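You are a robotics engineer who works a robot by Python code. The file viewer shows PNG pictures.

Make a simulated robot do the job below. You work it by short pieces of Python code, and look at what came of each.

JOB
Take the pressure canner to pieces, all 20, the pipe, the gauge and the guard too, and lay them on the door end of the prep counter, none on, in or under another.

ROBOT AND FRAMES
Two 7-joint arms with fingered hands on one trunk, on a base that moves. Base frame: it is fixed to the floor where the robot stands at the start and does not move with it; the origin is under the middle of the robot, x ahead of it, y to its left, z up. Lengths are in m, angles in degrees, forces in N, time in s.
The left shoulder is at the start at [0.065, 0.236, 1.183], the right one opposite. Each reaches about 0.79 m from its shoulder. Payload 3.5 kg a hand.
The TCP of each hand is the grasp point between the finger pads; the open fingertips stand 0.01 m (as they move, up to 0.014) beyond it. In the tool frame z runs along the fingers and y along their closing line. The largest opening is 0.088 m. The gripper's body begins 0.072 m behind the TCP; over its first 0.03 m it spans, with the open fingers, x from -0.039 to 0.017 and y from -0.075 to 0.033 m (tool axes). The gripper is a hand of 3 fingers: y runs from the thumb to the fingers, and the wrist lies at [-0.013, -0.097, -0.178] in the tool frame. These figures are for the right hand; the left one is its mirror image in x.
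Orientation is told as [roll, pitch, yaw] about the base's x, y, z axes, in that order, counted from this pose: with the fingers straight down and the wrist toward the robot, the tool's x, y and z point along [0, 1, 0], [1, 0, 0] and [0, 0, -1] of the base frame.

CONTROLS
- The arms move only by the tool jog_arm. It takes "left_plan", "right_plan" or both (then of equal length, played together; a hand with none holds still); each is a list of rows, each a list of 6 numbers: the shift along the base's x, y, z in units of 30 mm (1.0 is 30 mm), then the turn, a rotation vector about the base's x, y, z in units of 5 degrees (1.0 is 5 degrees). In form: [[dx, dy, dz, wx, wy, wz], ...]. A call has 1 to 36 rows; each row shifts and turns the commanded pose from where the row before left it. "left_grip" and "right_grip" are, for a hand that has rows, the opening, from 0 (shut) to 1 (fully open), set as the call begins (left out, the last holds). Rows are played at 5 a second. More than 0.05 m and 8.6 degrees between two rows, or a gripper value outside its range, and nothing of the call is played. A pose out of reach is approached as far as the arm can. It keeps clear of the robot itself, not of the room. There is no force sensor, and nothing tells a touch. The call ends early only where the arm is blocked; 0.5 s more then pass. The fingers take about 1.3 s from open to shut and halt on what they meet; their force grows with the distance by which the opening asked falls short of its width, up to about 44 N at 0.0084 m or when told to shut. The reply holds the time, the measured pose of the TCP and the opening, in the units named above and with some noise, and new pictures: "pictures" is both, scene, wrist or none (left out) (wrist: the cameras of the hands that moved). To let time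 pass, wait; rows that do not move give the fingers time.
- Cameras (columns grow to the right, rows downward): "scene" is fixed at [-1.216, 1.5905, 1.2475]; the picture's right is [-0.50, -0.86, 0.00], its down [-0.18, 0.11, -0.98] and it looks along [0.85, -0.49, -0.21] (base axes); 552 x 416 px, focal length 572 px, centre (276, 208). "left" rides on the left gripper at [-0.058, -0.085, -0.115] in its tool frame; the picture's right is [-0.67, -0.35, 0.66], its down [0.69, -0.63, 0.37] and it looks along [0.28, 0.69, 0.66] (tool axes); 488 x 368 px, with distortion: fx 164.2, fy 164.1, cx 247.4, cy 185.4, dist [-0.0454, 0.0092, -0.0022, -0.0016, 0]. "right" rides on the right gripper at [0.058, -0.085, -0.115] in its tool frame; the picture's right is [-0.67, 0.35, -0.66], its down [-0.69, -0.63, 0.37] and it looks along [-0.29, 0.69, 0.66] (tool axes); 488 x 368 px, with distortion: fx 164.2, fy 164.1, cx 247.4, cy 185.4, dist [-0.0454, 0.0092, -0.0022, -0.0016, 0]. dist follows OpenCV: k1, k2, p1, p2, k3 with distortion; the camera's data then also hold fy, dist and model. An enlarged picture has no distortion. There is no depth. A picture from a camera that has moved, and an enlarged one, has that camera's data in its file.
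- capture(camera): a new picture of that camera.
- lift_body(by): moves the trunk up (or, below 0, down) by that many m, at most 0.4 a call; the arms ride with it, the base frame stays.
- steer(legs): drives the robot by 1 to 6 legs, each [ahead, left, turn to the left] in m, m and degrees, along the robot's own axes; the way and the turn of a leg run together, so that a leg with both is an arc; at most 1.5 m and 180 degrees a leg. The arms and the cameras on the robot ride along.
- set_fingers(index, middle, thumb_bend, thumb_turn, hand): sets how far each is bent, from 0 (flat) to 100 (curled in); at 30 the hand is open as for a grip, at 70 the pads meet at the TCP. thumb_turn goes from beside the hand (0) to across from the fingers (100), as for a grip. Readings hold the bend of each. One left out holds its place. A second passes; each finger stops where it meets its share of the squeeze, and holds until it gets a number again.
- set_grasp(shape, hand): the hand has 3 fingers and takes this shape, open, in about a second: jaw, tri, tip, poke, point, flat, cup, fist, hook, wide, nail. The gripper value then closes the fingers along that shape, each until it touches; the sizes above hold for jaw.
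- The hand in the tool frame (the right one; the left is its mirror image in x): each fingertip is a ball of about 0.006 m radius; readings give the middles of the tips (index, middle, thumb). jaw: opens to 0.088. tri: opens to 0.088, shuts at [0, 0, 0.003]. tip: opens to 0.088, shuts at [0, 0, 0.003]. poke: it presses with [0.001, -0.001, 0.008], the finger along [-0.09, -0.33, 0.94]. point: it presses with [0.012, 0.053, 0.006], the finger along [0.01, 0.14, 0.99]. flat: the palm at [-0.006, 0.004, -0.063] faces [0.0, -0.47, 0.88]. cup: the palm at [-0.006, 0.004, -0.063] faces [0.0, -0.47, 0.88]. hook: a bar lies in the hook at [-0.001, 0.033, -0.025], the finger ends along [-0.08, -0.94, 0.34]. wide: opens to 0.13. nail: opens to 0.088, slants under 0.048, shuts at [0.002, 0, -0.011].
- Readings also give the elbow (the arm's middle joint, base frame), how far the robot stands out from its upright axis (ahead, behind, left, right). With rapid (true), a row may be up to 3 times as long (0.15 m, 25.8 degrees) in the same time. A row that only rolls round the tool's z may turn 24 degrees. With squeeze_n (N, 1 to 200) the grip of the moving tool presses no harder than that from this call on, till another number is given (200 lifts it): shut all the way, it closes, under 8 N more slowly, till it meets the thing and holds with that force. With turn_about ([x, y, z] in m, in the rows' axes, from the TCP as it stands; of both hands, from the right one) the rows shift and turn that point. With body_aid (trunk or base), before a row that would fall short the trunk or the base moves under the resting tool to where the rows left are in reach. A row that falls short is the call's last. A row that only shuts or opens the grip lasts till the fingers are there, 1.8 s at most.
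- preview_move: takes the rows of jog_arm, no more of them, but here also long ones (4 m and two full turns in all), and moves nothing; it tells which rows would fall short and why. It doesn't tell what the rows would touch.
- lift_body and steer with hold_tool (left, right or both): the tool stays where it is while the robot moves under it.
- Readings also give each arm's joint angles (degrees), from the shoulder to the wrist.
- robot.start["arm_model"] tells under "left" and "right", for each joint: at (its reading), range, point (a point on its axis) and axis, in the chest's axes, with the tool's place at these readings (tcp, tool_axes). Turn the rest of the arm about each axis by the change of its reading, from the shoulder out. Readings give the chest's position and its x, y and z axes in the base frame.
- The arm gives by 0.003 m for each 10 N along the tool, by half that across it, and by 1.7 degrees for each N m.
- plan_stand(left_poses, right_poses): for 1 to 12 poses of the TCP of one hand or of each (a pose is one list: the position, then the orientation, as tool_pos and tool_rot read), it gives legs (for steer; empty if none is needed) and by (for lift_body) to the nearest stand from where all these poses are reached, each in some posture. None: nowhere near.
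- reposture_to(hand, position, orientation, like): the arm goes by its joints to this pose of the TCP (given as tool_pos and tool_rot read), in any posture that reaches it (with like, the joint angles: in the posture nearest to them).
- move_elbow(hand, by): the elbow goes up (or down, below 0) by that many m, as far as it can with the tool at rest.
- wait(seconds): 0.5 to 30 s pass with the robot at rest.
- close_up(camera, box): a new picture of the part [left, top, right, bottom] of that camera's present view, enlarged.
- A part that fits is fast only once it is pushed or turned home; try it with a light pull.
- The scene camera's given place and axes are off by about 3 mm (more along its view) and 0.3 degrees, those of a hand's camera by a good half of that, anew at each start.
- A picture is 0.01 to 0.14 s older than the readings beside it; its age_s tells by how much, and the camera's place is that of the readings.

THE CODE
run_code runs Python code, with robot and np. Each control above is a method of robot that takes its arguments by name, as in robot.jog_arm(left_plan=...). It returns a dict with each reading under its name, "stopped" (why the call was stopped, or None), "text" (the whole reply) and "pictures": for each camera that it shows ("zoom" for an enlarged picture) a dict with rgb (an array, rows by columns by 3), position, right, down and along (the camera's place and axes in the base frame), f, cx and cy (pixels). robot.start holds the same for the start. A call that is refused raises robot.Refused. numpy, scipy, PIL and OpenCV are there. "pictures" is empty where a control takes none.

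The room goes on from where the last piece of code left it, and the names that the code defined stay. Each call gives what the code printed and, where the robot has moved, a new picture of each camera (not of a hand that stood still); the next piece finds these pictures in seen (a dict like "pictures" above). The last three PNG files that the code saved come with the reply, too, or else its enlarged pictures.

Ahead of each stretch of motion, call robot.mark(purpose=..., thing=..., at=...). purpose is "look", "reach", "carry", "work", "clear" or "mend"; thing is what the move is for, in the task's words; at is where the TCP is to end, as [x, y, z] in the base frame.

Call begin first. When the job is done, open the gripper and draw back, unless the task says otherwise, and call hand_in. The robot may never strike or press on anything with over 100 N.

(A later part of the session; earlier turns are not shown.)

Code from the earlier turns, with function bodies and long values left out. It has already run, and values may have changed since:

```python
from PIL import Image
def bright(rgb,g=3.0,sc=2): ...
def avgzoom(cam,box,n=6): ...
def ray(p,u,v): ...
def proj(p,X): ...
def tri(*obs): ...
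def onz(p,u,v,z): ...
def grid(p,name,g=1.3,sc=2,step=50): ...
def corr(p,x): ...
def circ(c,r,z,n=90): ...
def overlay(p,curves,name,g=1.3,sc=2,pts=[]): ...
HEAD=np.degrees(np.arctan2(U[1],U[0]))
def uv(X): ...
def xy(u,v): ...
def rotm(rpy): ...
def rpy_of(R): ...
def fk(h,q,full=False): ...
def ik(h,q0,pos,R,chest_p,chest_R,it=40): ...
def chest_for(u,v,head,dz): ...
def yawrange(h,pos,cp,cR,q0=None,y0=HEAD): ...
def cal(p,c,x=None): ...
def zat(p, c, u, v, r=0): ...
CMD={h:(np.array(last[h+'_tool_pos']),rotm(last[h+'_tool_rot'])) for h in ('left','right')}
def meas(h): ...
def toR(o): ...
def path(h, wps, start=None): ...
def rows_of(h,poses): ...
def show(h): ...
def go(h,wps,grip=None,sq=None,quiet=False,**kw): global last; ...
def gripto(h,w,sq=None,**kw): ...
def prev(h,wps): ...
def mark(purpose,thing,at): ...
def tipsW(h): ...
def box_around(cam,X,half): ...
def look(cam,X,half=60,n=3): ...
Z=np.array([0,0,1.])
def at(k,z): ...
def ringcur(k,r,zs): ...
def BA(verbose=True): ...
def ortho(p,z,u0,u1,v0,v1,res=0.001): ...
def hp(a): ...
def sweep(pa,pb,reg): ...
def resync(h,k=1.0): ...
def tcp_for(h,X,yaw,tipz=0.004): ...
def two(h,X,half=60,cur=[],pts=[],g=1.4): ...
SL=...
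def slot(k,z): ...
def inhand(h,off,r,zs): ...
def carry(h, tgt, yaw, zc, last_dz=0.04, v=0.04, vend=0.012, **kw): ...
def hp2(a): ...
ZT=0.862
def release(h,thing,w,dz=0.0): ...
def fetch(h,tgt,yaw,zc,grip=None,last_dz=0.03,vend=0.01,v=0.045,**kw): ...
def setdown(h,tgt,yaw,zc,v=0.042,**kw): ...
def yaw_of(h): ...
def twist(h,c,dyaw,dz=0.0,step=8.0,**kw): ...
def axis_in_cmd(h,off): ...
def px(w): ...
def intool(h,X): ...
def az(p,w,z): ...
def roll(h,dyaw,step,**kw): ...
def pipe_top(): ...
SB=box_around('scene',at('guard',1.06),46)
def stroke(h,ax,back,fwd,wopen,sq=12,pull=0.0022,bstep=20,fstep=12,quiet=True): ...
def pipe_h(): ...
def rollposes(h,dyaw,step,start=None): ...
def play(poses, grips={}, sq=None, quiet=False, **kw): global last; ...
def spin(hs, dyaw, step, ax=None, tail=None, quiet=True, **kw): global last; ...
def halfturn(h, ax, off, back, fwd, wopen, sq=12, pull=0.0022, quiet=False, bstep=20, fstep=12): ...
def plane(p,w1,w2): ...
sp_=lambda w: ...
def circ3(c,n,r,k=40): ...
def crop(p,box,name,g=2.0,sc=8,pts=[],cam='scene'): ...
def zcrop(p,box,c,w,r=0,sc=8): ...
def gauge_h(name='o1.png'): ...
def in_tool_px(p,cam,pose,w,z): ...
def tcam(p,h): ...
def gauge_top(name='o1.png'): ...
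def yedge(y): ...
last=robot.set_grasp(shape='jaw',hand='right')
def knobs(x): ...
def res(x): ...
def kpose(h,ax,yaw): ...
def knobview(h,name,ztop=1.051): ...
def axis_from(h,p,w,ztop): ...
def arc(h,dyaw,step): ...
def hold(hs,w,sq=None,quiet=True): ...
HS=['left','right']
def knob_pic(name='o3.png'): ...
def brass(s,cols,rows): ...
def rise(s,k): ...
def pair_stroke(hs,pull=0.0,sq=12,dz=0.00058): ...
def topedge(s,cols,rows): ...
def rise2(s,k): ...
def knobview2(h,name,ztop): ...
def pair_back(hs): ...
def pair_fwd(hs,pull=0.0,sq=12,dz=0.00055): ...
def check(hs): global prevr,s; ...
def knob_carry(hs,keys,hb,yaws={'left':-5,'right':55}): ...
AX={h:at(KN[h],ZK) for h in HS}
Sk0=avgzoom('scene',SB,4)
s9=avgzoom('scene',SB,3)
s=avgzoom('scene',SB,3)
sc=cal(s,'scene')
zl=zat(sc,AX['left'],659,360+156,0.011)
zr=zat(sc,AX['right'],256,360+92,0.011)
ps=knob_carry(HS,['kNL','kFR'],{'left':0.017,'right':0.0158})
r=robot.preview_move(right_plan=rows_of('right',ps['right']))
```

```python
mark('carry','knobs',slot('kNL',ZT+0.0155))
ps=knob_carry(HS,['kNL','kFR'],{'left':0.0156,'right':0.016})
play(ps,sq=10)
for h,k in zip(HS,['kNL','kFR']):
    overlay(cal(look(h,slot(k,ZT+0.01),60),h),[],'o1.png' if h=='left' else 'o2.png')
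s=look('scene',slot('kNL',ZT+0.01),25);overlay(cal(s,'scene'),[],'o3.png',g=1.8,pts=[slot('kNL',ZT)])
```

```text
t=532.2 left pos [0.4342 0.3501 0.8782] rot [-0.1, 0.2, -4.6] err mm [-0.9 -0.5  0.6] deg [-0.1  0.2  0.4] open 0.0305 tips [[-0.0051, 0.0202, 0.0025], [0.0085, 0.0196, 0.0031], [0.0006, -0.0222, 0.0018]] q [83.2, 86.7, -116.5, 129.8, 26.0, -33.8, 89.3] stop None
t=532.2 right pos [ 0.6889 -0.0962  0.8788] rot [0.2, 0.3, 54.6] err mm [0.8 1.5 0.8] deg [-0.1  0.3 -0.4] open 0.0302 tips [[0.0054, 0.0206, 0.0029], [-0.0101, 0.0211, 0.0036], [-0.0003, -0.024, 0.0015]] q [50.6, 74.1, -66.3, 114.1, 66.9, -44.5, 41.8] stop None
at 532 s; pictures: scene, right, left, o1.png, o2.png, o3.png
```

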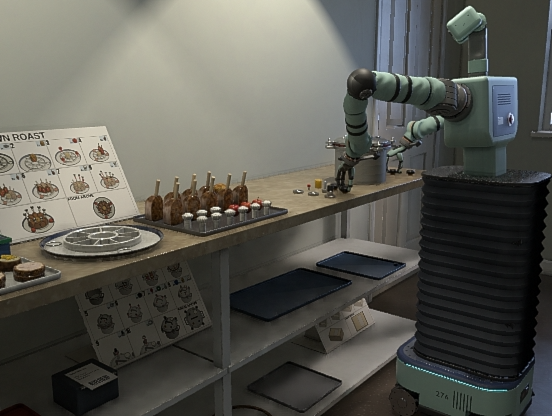

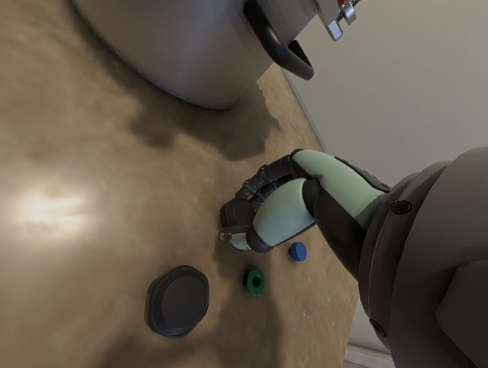

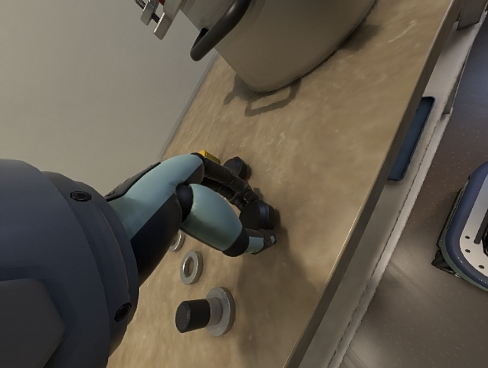

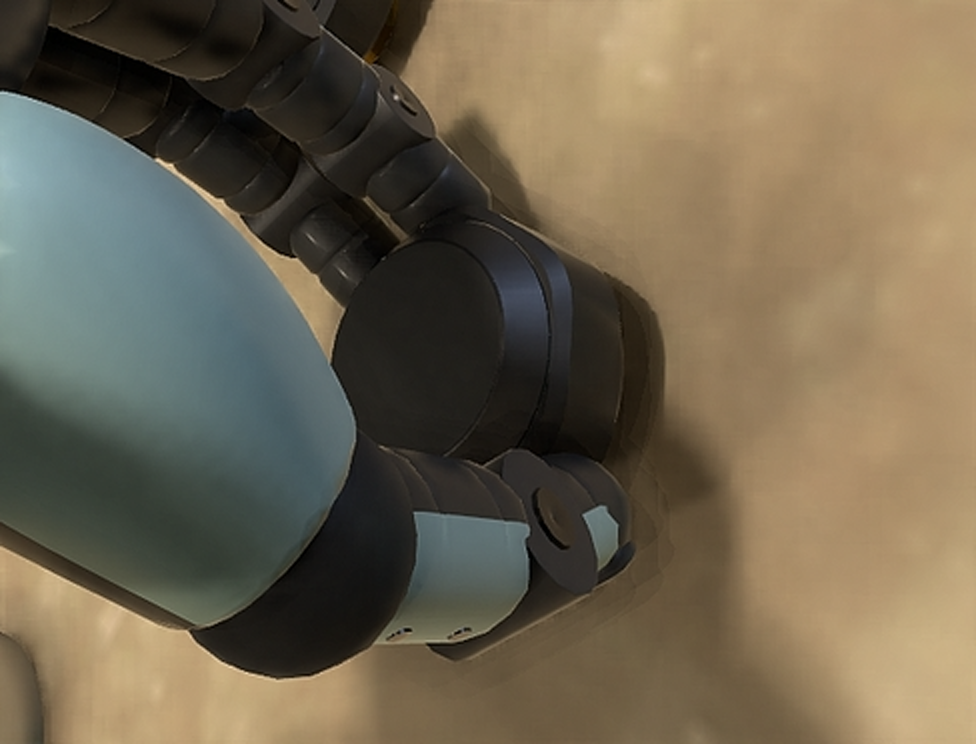

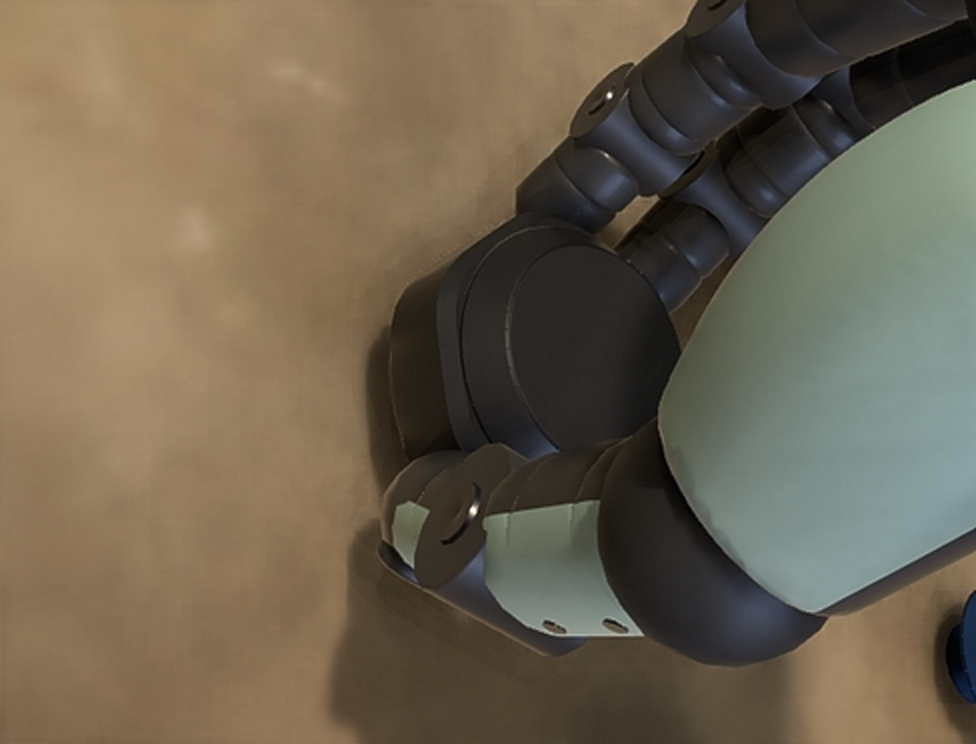

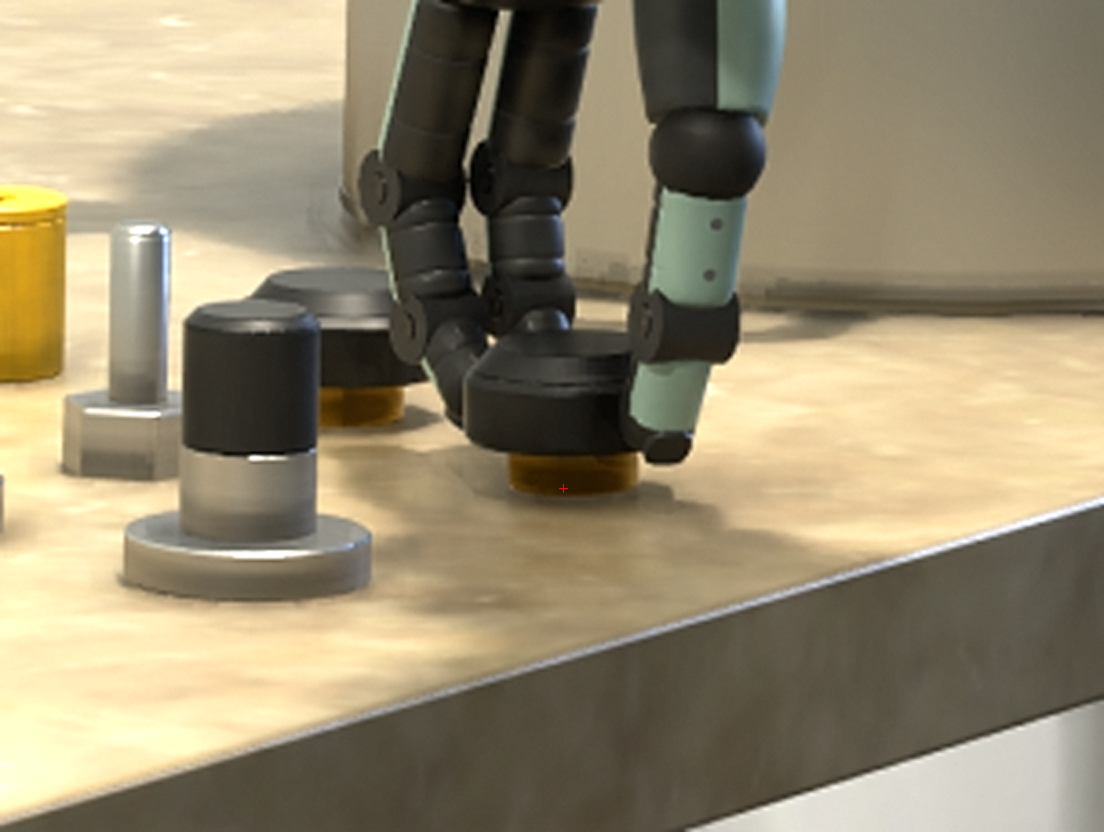

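```python
mark('clear','knobs',CMD['left'][0]+Z*0.05)
hold(HS,0.050)
C=np.array([0.6257,0.1322]);CA=30.7
def pol(r,a,z,c=None):
    c=C if c is None else c
    return np.array([c[0]+r*np.cos(np.radians(a)),c[1]+r*np.sin(np.radians(a)),z])
pl=CMD['left'][0].copy();pr=CMD['right'][0].copy()
tl=pol(0.215,CA+90,1.075);tr=tcp_for('right',np.r_[C,1.122],CA,0)
ps={'left':path('left',[(pl+Z*0.04,None,0.014,0.01),(np.r_[pl[:2],1.02],-22,0.036,0.04),(tl,CA-90,0.03)]),
    'right':path('right',[(pr+Z*0.04,None,0.014,0.01),(np.r_[pr[:2],1.14],46,0.04,0.07),(tr+Z*0.018,CA,0.035,0.015),(tr,CA,0.012)])}
for h in HS:
    r=robot.preview_move(**{h+'_plan':rows_of(h,ps[h])});print(h,len(ps[h]),r['text'][:300])
print([np.round(np.r_[uv(p[0]),p[0][2]],3).tolist() for p in ps['right']])
mark('reach','lid',np.r_[C,1.07])
play(ps)
a=look('right',np.r_[C,1.06],90);b=look('left',np.r_[C,1.06],70)
cur=[np.array([pol(-0.05,CA+90,1.04),pol(-0.05,CA+90,1.077),pol(0.05,CA+90,1.077),pol(0.05,CA+90,1.04)]),np.array([pol(0.117,t,1.0276) for t in range(0,361,5)])]
overlay(cal(a,'right'),cur,'o1.png',pts=[np.r_[C,1.077]]);overlay(cal(b,'left'),cur,'o2.png',pts=[np.r_[C,1.077]])
```

```text
left 11 every row is in reach
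left fingertips at the last pose, as now bent (base frame): [[0.527, 0.287, 1.073], [0.539, 0.294, 1.072], [0.499, 0.343, 1.074]]
right 17 every row is in reach
right fingertips at the last pose, as now bent (base frame): [[0.649, 0.157, 1.12], [0.657, 0.144, 1.12], [0.598, 0.121, 1.121]]
[[0.145, -0.24, 0.892], [0.145, -0.24, 0.906], [0.145, -0.24, 0.925], [0.145, -0.24, 0.962], [0.145, -0.24, 1.001], [0.145, -0.24, 1.04], [0.145, -0.24, 1.079], [0.146, -0.232, 1.108], [0.148, -0.216, 1.128], [0.151, -0.189, 1.139], [0.154, -0.155, 1.14], [0.158, -0.121, 1.14], [0.162, -0.086, 1.14], [0.166, -0.052, 1.14], [0.17, -0.018, 1.14], [0.171, -0.002, 1.134], [0.171, -0.001, 1.122]]
t=538.1 left pos [0.5181 0.317  1.0743] rot [-0.1, -0.1, -59.1] err mm [ 2.2 -0.1 -0.7] deg [-0.1  0.   0.2] open 0.0495 tips [[-0.0048, 0.0309, 0.0027], [0.0086, 0.0311, 0.0041], [-0.0008, -0.0325, 0.0019]] q [112.8, 82.8, -107.3, 107.6, 155.4, -57.6, -39.6] stop None
t=538.1 right pos [0.6249 0.1358 1.123 ] rot [0.2, 0.2, 30.4] err mm [0.2 1.9 1. ] deg [ 0.1  0.3 -0.3] open 0.0489 tips [[0.0051, 0.0311, 0.003], [-0.0094, 0.0307, 0.0037], [-0.0001, -0.032, 0.0016]] q [107.0, 43.2, -74.3, 106.3, 101.1, -97.8, 109.6] stop None
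at 538 s; pictures: scene, right, left, o1.png, o2.png
```

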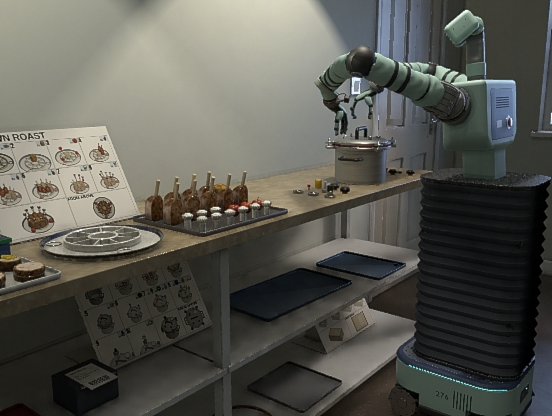

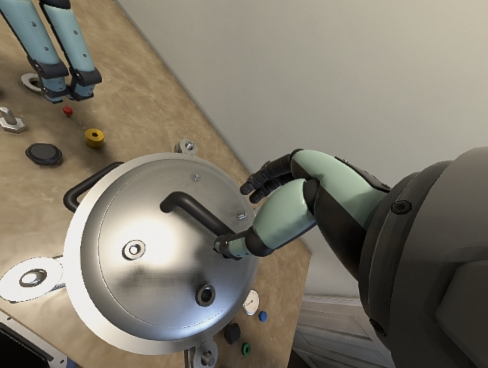

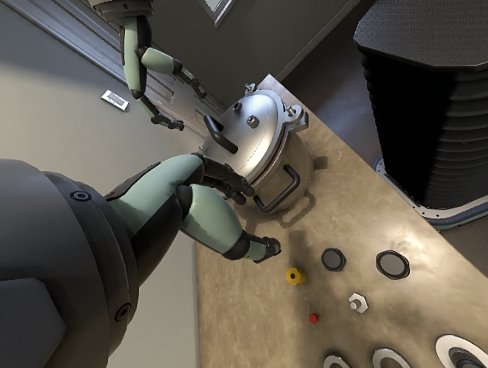

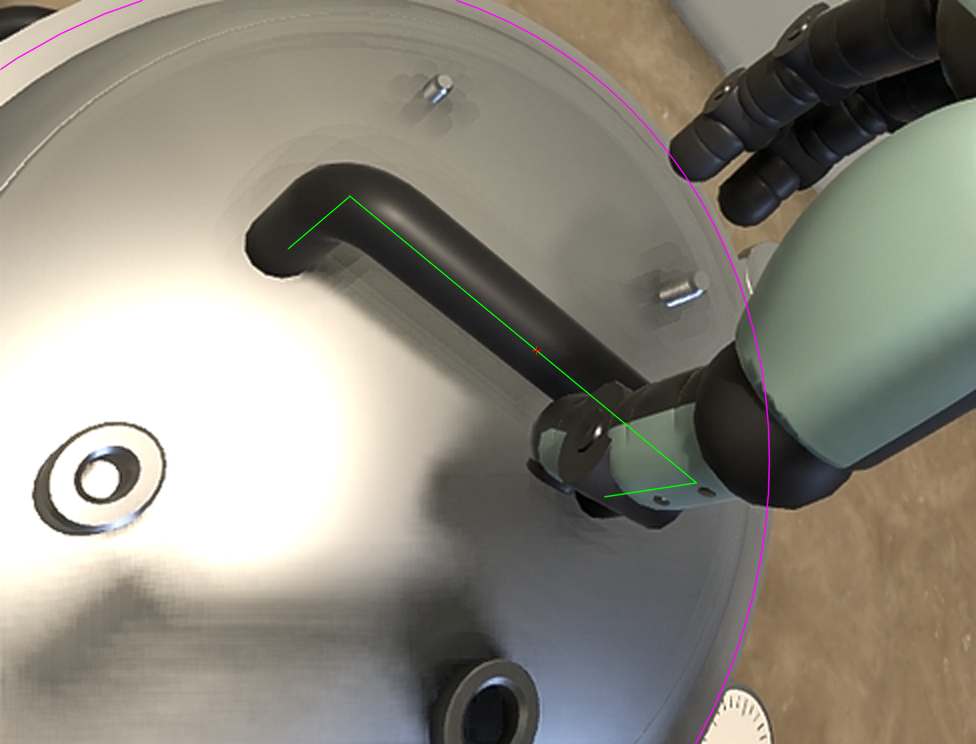

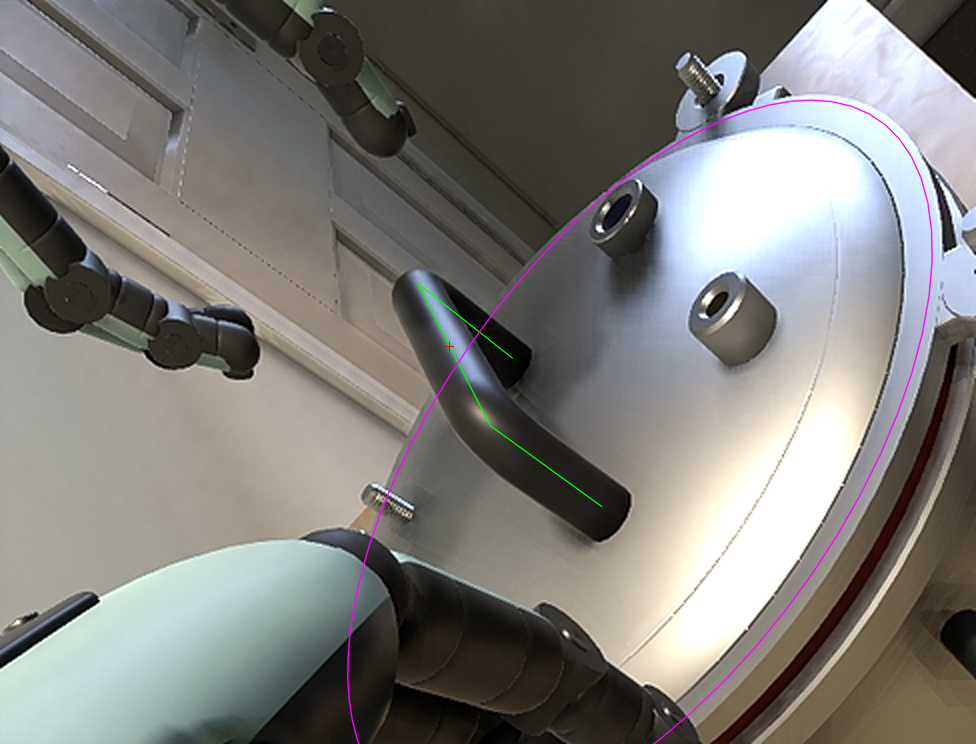

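```python
HC=pol(0.0015,CA,1.0755)
g=tcp_for('right',HC,CA,0)
go('right',[(g+Z*0.01,None,0.02,0.004),(g,None,0.01)],grip=0.042)
SL0=avgzoom('scene',[318,99,410,168],2)
gripto('right',0.0,sq=44)
mark('carry','lid',np.r_[xy(0.385,-0.29),ZT+0.056])
go('right',[(g+Z*0.012,None,0.004)])
s=avgzoom('scene',[318,99,410,168],2)
Image.fromarray(np.vstack([bright(q['rgb'][120:330],1.8,2) for q in (SL0,s)])).save('o3.png')
b=look('left',np.r_[C,1.05],70);overlay(cal(b,'left'),[],'o2.png')
```

```text
t=539.2 right pos [0.6275 0.1379 1.077 ] rot [0.1, 0.2, 30.4] err mm [1.5 3.2 1.5] deg [-0.   0.2 -0.3] open 0.0409 tips [[0.0051, 0.0265, 0.0026], [-0.0091, 0.0268, 0.0029], [0.0001, -0.0255, 0.0024]] q [103.3, 42.1, -76.3, 108.1, 95.0, -95.8, 111.5] stop None
t=540.9 right pos [0.6277 0.1378 1.0772] rot [0.2, 0.2, 30.4] err mm [1.7 3.1 1.7] deg [ 0.1  0.3 -0.3] open 0.0127 tips [[0.0047, 0.0097, 0.0023], [-0.0095, 0.0112, 0.0034], [-0.0001, -0.0147, 0.0023]] q [103.3, 42.2, -76.3, 108.1, 95.0, -95.8, 111.5] stop None
t=542.0 right pos [0.6259 0.1365 1.088 ] rot [0.2, 0.2, 30.4] err mm [-0.1  1.8  0.5] deg [ 0.1  0.3 -0.3] open 0.007 tips [[0.0039, 0.009, 0.0036], [-0.0098, 0.0103, 0.0033], [0.0004, -0.0124, 0.0024]] q [104.7, 42.7, -75.8, 108.0, 96.9, -96.4, 111.3] stop None
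at 542 s; pictures: scene, right, o3.png, o2.png
```

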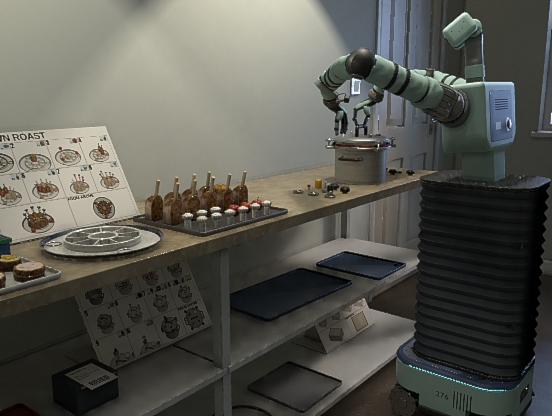

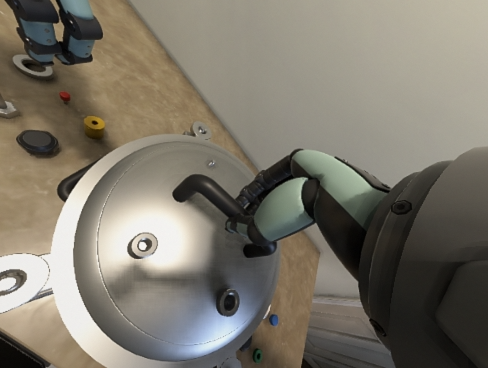

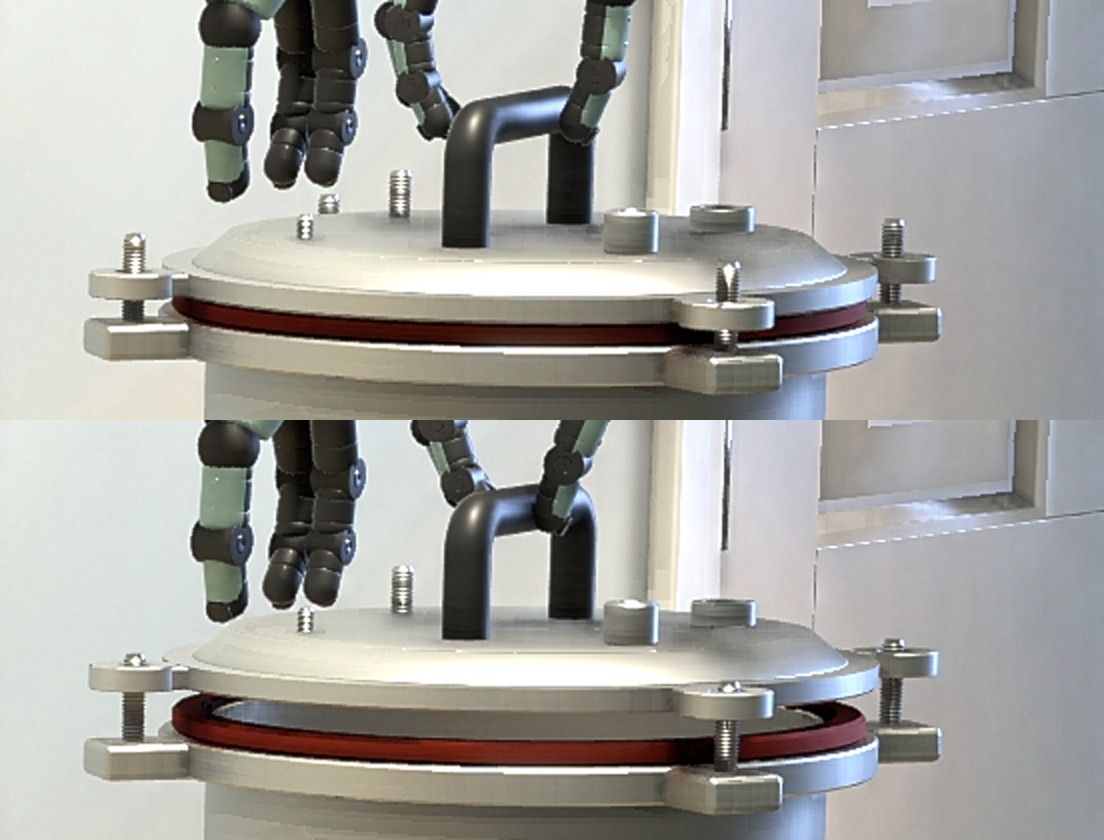

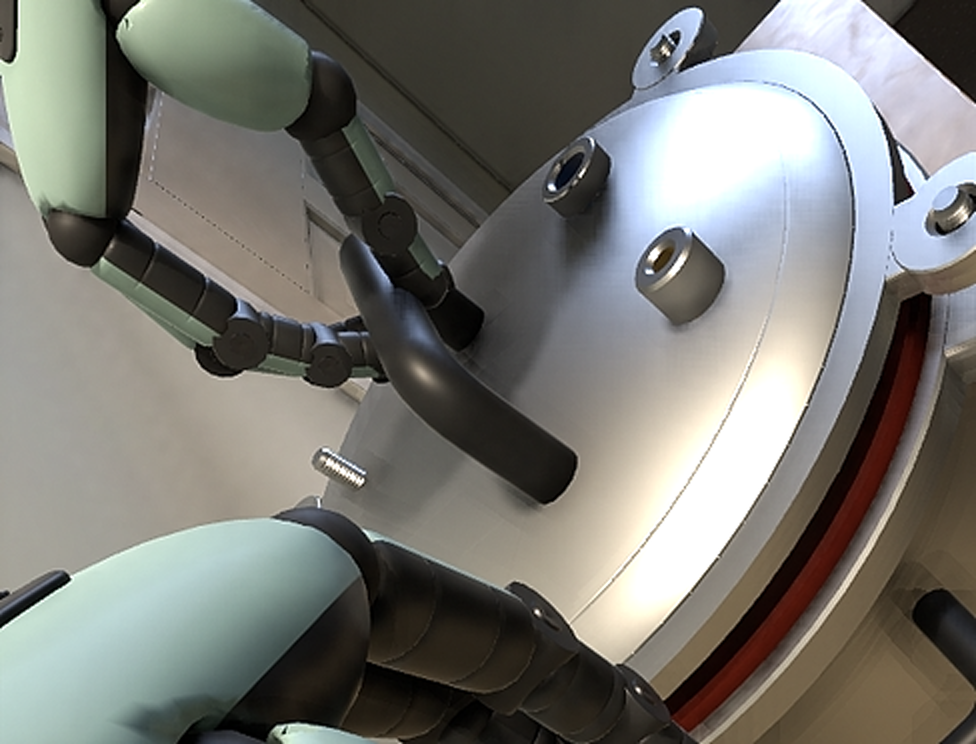

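```python
z1=look('scene',np.r_[C,1.088],10)
go('right',[(g+Z*0.024,None,0.005,0.003),(g+Z*0.05,None,0.013)])
z2=look('scene',np.r_[C,1.126],10)
Image.fromarray(np.hstack([bright(q['rgb'],1.8,1) for q in (z1,z2)])).save('o1.png')
s=avgzoom('scene',[318,99,410,168],2);overlay(cal(s,'scene'),[],'o3.png',g=1.8)
b=look('left',np.r_[C,1.05],70);overlay(cal(b,'left'),[],'o2.png')
```

```text
t=543.5 right pos [0.6259 0.138  1.128 ] rot [0.2, 0.2, 30.4] err mm [-0.1  3.3  2.5] deg [ 0.1  0.3 -0.3] open 0.0067 tips [[0.0039, 0.009, 0.0036], [-0.0098, 0.0103, 0.0033], [0.0004, -0.0124, 0.0024]] q [109.0, 43.6, -74.0, 105.5, 103.0, -98.2, 109.0] stop None
at 544 s; pictures: scene, right, o1.png, o3.png, o2.png
```

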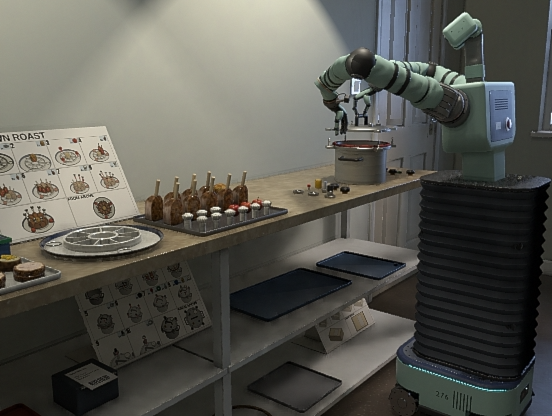

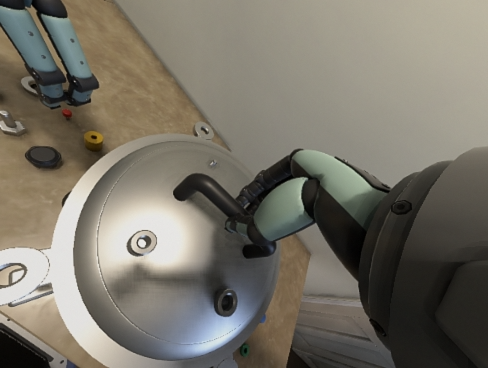

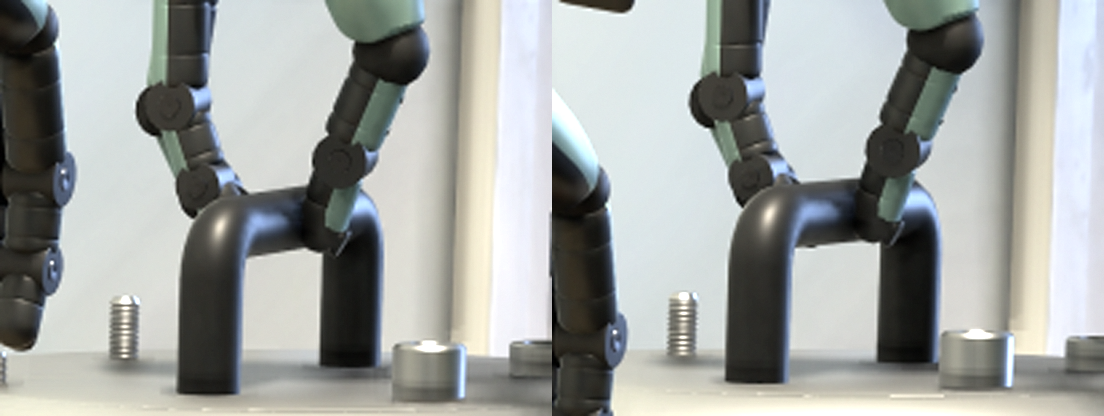

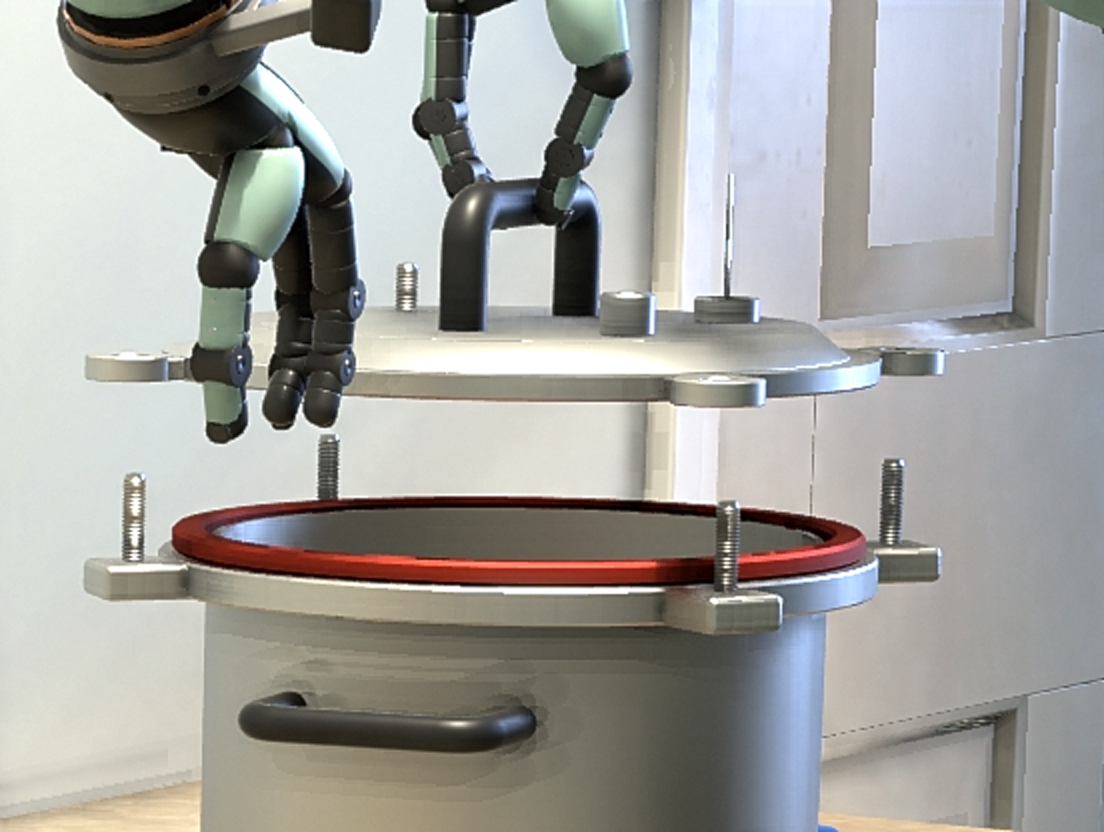

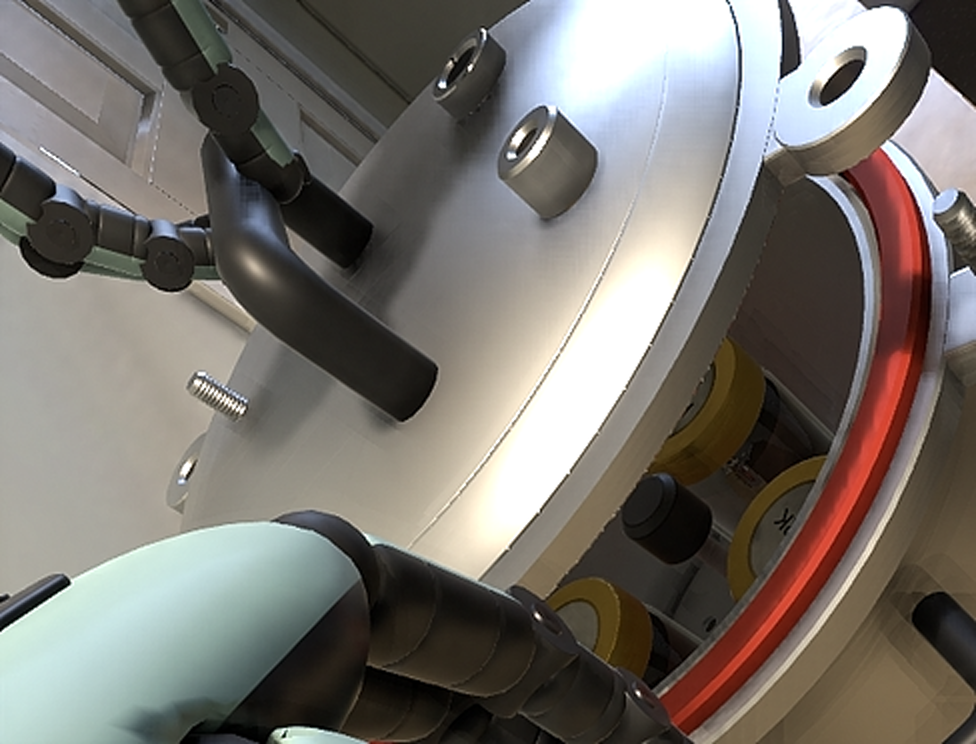

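```python
LT=np.r_[xy(0.385,-0.297),ZT+0.0567]
gt=tcp_for('right',LT,HEAD,0)
wp=[(np.r_[gt[:2],1.128],HEAD,0.03,0.05),(gt+Z*0.04,None,0.03,0.01),(gt+Z*0.006,None,0.012)]
pp=path('right',wp);print([np.round(np.r_[uv(p[0]),p[0][2]],3).tolist() for p in pp])
print(robot.preview_move(right_plan=rows_of('right',pp))['text'][:200])
mark('carry','lid',gt)
go('right',wp)
a=avgzoom('right',[0,60,340,368],2);overlay(cal(a,'right'),[],'o1.png')
b=look('left',np.r_[C,1.0],75);overlay(cal(b,'left'),[np.array([pol(0.116,t,1.0195) for t in range(0,361,5)]),np.array([pol(0.104,t,1.0195) for t in range(0,361,5)])],'o2.png',g=1.6)
s=look('scene',np.r_[xy(0.3,-0.15),0.93],50);overlay(cal(s,'scene'),[],'o3.png',g=1.8)
```

```text
[[0.19, -0.025, 1.126], [0.207, -0.049, 1.126], [0.224, -0.073, 1.126], [0.242, -0.096, 1.126], [0.259, -0.12, 1.127], [0.276, -0.144, 1.127], [0.293, -0.168, 1.127], [0.31, -0.192, 1.127], [0.328, -0.215, 1.127], [0.345, -0.239, 1.128], [0.362, -0.263, 1.127], [0.374, -0.28, 1.12], [0.382, -0.291, 1.104], [0.385, -0.295, 1.079], [0.385, -0.295, 1.05], [0.385, -0.295, 1.021], [0.385, -0.295, 0.991], [0.385, -0.295, 0.965], [0.385, -0.295, 0.948], [0.385, -0.295, 0.936], [0.385, -0.295, 0.925]]
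every row is in reach
right fingertips at the last pose, as now bent (base frame): [[0.939, -0.05, 0.923], [0.945, -0.063, 0.923], [0.921, -0.062, 0.924]]
time_s: 548.2
left_tool_pos: [0.5165, 0.3157, 1.0763]
left_tool_rot: [0.0, -0.2, -59.1]
left_opening: 0.0495
left_shape: jaw
left_bend: [47.0, 47.0, 48.0, 100.0]
left_fingertips: [[-0.0048, 0.0309, 0.0027], [0.0086, 0.0311, 0.0041], [-0.0008, -0.0325, 0.0019]]
left_joint angles: [113.8, 83.4, -106.9, 107.8, 155.6, -58.6, -38.6]
left_elbow: [0.2044, 0.4699, 1.3134]
right_tool_pos: [0.9302, -0.0584, 0.934]
right_tool_rot: [-0.3, -0.2, 21.4]
right_opening: 0.0001
right_shape: jaw
right_bend: [72.0, 72.0, 75.0, 100.0]
right_fingertips: [[0.0049, -0.0003, 0.0014], [-0.0085, 0.0013, 0.0018], [-0.0021, -0.0014, 0.001]]
right_joint angles: [74.9, 47.4, -64.5, 54.6, 82.2, -59.0, 43.4]
right_elbow: [0.6106, -0.2748, 1.1421]
right joints allow a turn about the tool's z of: [60.0, -40.0]
trunk travel left (down, up): [-0.255, 0.2]
robot x, y, heading: [0.1763, -0.0457, 21.3]
stands out: [0.738, 0.246, 0.548, 0.439]
chest position: [0.1768, -0.0416, 1.1804]
chest axes: [[0.9275, 0.3583, -0.1065], [-0.3604, 0.9328, -0.0009], [0.099, 0.0392, 0.9943]]
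Traceback (most recent call last):
  File "code114", line 7, in <module>
    go('right',wp)
    ~~^^^^^^^^^^^^
  File "code13", line 53, in go
    print(last['text']);CMD[h]=meas(h);raise RuntimeError('move fell short')
                                       ^^^^^^^^^^^^^^^^^^^^^^^^^^^^^^^^^^^^^
RuntimeError: move fell short
at 548 s; pictures: scene, right
```

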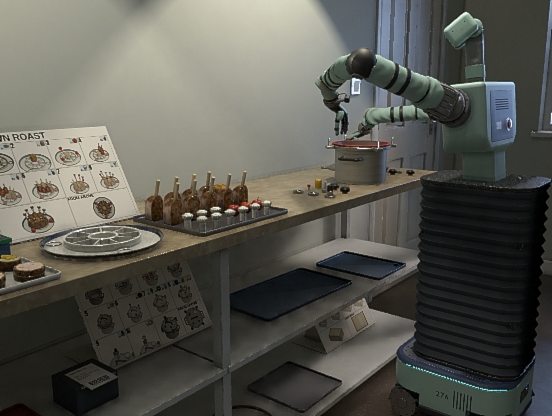

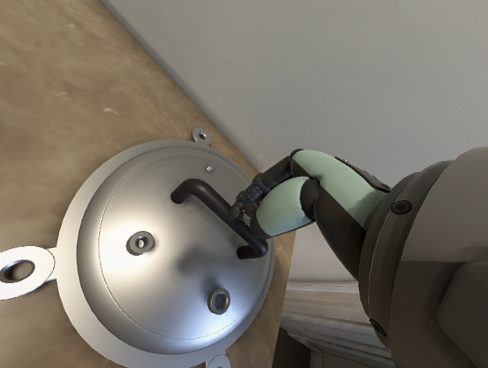

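```python
print(last['text'][:600]); print(last['stopped'])
a=look('right',meas('right')[0]-Z*0.01,50);overlay(cal(a,'right'),[],'o1.png',g=1.8)
a2=avgzoom('right',[0,60,340,368],2);overlay(cal(a2,'right'),[],'o2.png')
b=look('left',np.r_[xy(0.385,-0.297),0.9],50);overlay(cal(b,'left'),[],'o3.png',g=1.6)
```

```text
time_s: 548.2
left_tool_pos: [0.5165, 0.3157, 1.0763]
left_tool_rot: [0.0, -0.2, -59.1]
left_opening: 0.0495
left_shape: jaw
left_bend: [47.0, 47.0, 48.0, 100.0]
left_fingertips: [[-0.0048, 0.0309, 0.0027], [0.0086, 0.0311, 0.0041], [-0.0008, -0.0325, 0.0019]]
left_joint angles: [113.8, 83.4, -106.9, 107.8, 155.6, -58.6, -38.6]
left_elbow: [0.2044, 0.4699, 1.3134]
right_tool_pos: [0.9302, -0.0584, 0.934]
right_tool_rot: [-0.3, -0.2, 21.4]
right_opening: 0.0001
right_shape: jaw
right_bend: [72.0, 72.0, 75.0, 100.0]
right_fingertips: [[0.0049, -0.0003, 0.0014], [-0.0085, 0.0013, 0.0018], [-0.002
None
at 548 s; pictures: o1.png, o2.png, o3.png
```

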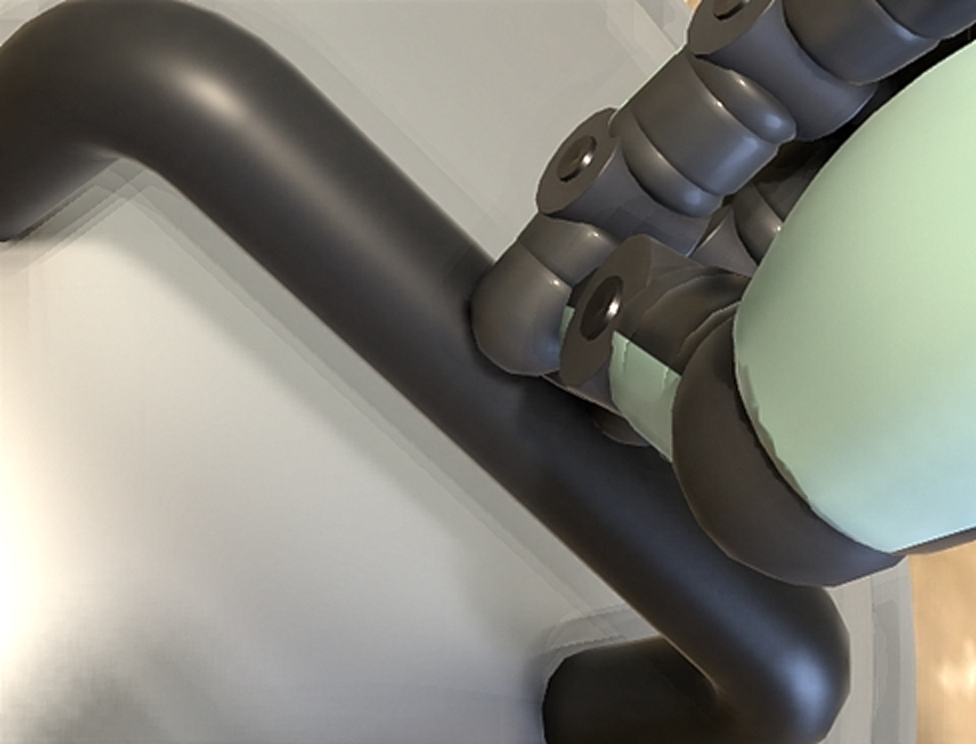

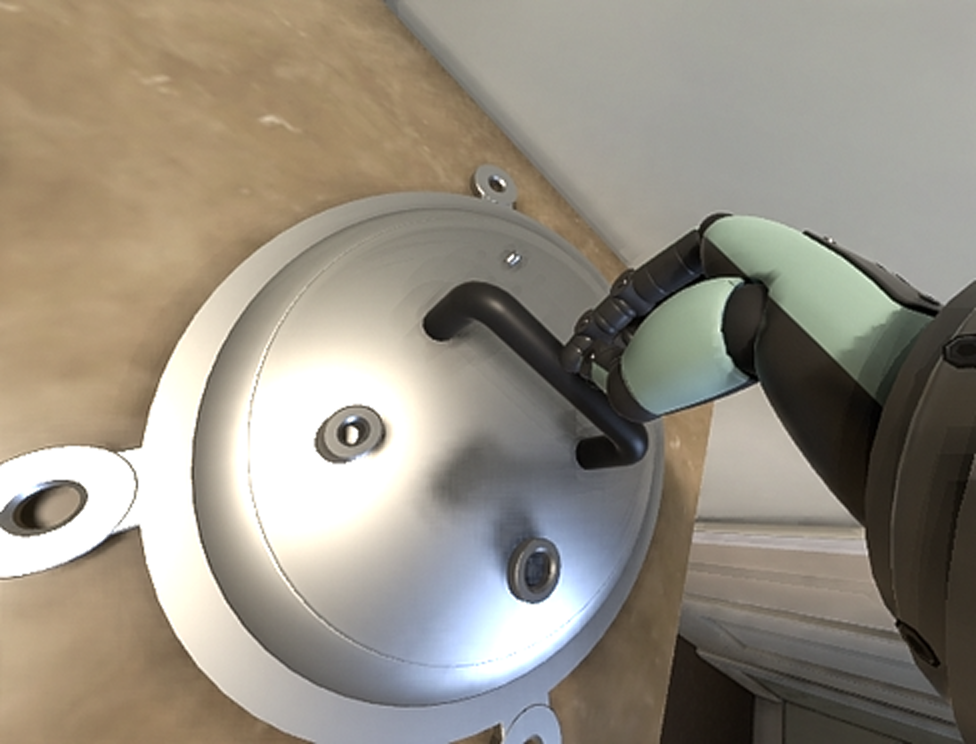

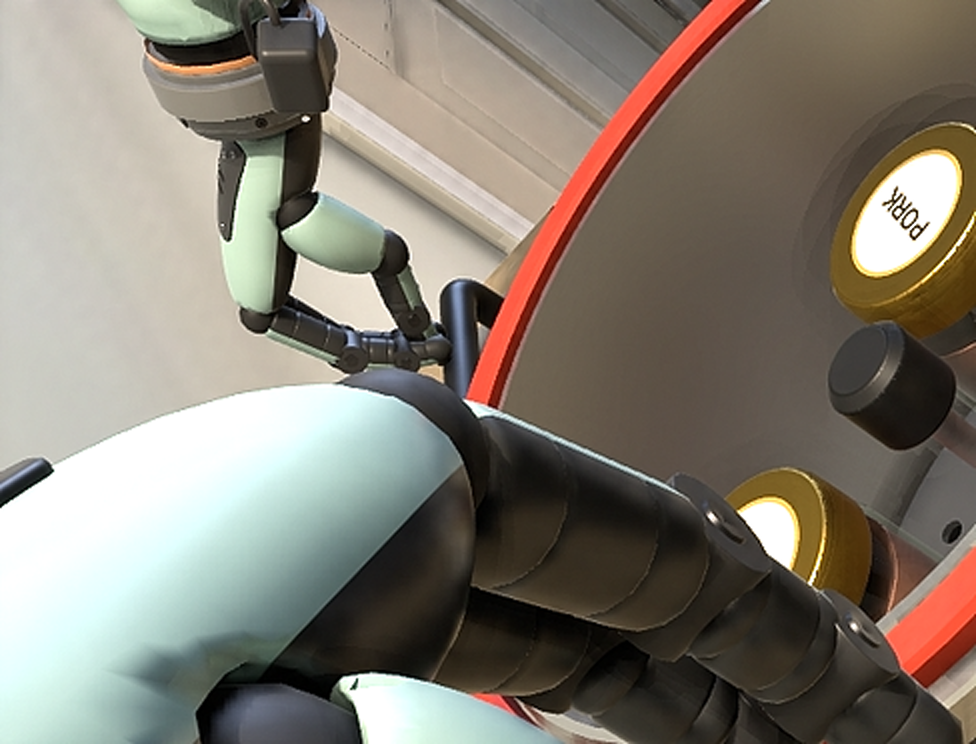

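```python
CMD['right']=pp[-1]
mark('clear','lid',pp[-1][0]+Z*0.12)
p=CMD['right'][0]
try:
    go('right',[(p+Z*0.025,None,0.012,0.005),(p+Z*0.13,None,0.035)],grip=0.0)
except RuntimeError: pass
a2=avgzoom('right',[0,60,340,368],2)
Lc=xy(0.385,-0.297)
overlay(cal(a2,'right'),[np.array([pol(0.120,t,ZT+0.008,Lc) for t in range(0,361,5)]),np.array([np.r_[xy(u,v),ZT] for u,v in [(0,-0.445),(0.53,-0.445),(0.53,0.1)]])],'o2.png')
a3=avgzoom('right',[0,0,488,368],2);overlay(cal(a3,'right'),[],'o1.png',pts=[slot(k,ZT) for k in ['gauge','cap','seal','kFR','kNR']])
```

```text
t=549.9 right pos [ 0.9306 -0.0586  1.0543] rot [-0.3, 0.1, 21.5] err mm [-0.9  1.8 -0.4] deg [-0.3 -0.  -0.1] open 0.0001 tips [[0.004, -0.0077, -0.0017], [-0.0083, -0.0079, -0.002], [-0.0005, 0.0174, -0.0063]] q [85.9, 53.0, -62.8, 58.3, 93.0, -74.3, 46.2] stop None
at 550 s; pictures: scene, right, o2.png, o1.png
```

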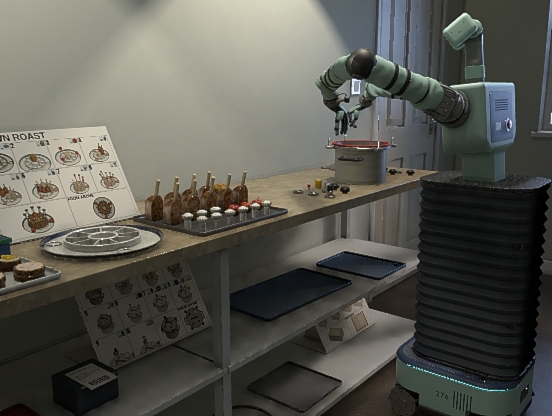

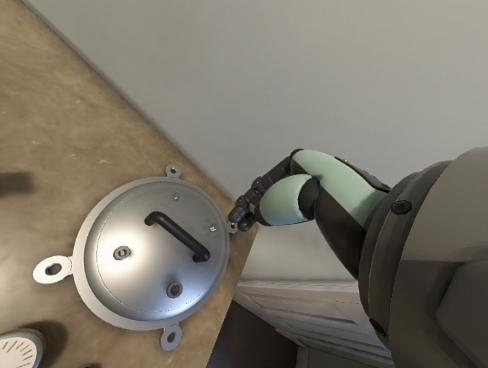

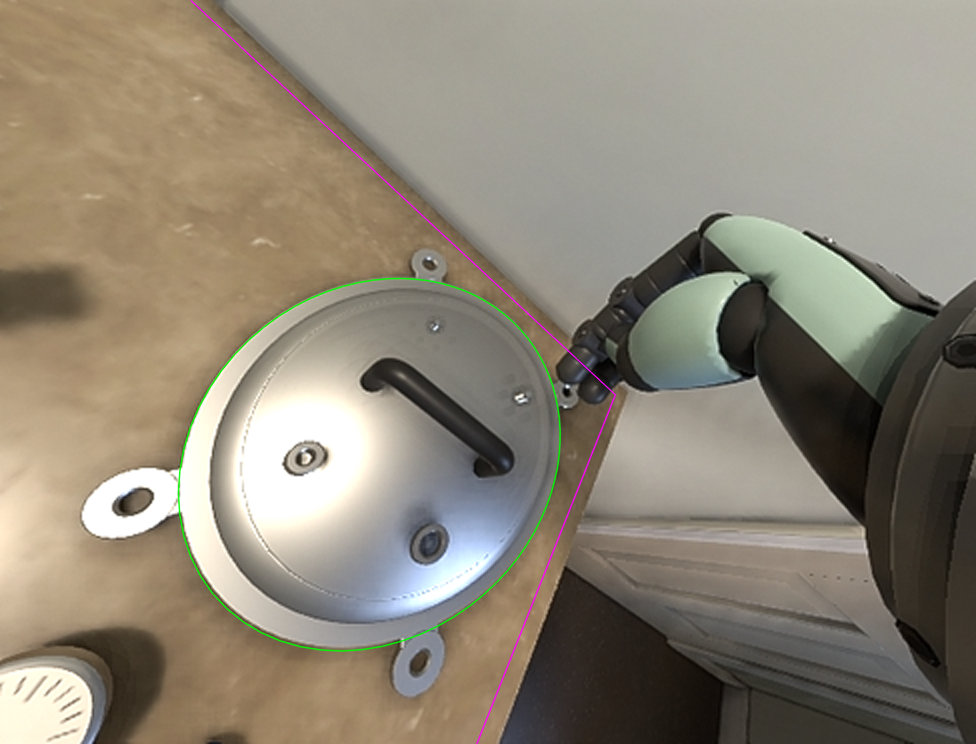

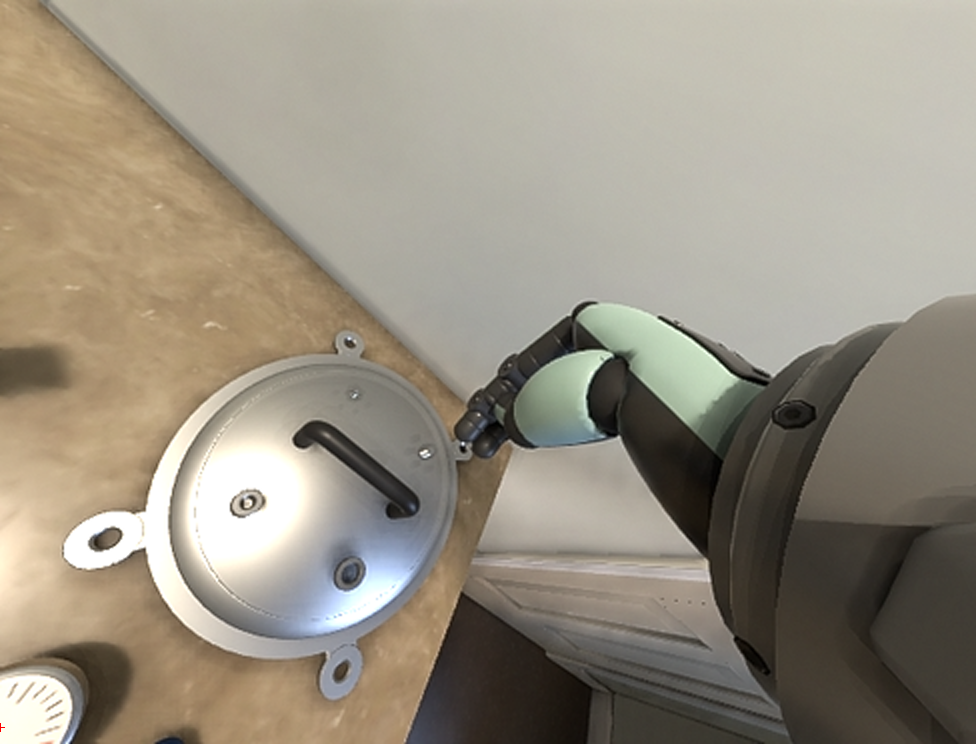

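```python
cc=lambda r,z,c=None: np.array([pol(r,t,z,c) for t in range(0,361,4)])
b=look('left',np.r_[C,0.99],70,4);bL=cal(b,'left')
overlay(bL,[cc(0.116,1.0195),cc(0.104,1.0195)],'o2.png',g=1.6)
s=avgzoom('scene',[322,126,398,183],3);sS=cal(s,'scene');overlay(sS,[cc(0.116,1.0195),cc(0.104,1.0195)],'o3.png',g=1.8)
b2=look('left',pol(0.11,CA+90,1.016),30,4);overlay(cal(b2,'left'),[cc(0.116,1.0195),cc(0.104,1.0195)],'o1.png',g=1.6)
```

```text
at 550 s; pictures: o2.png, o3.png, o1.png
```

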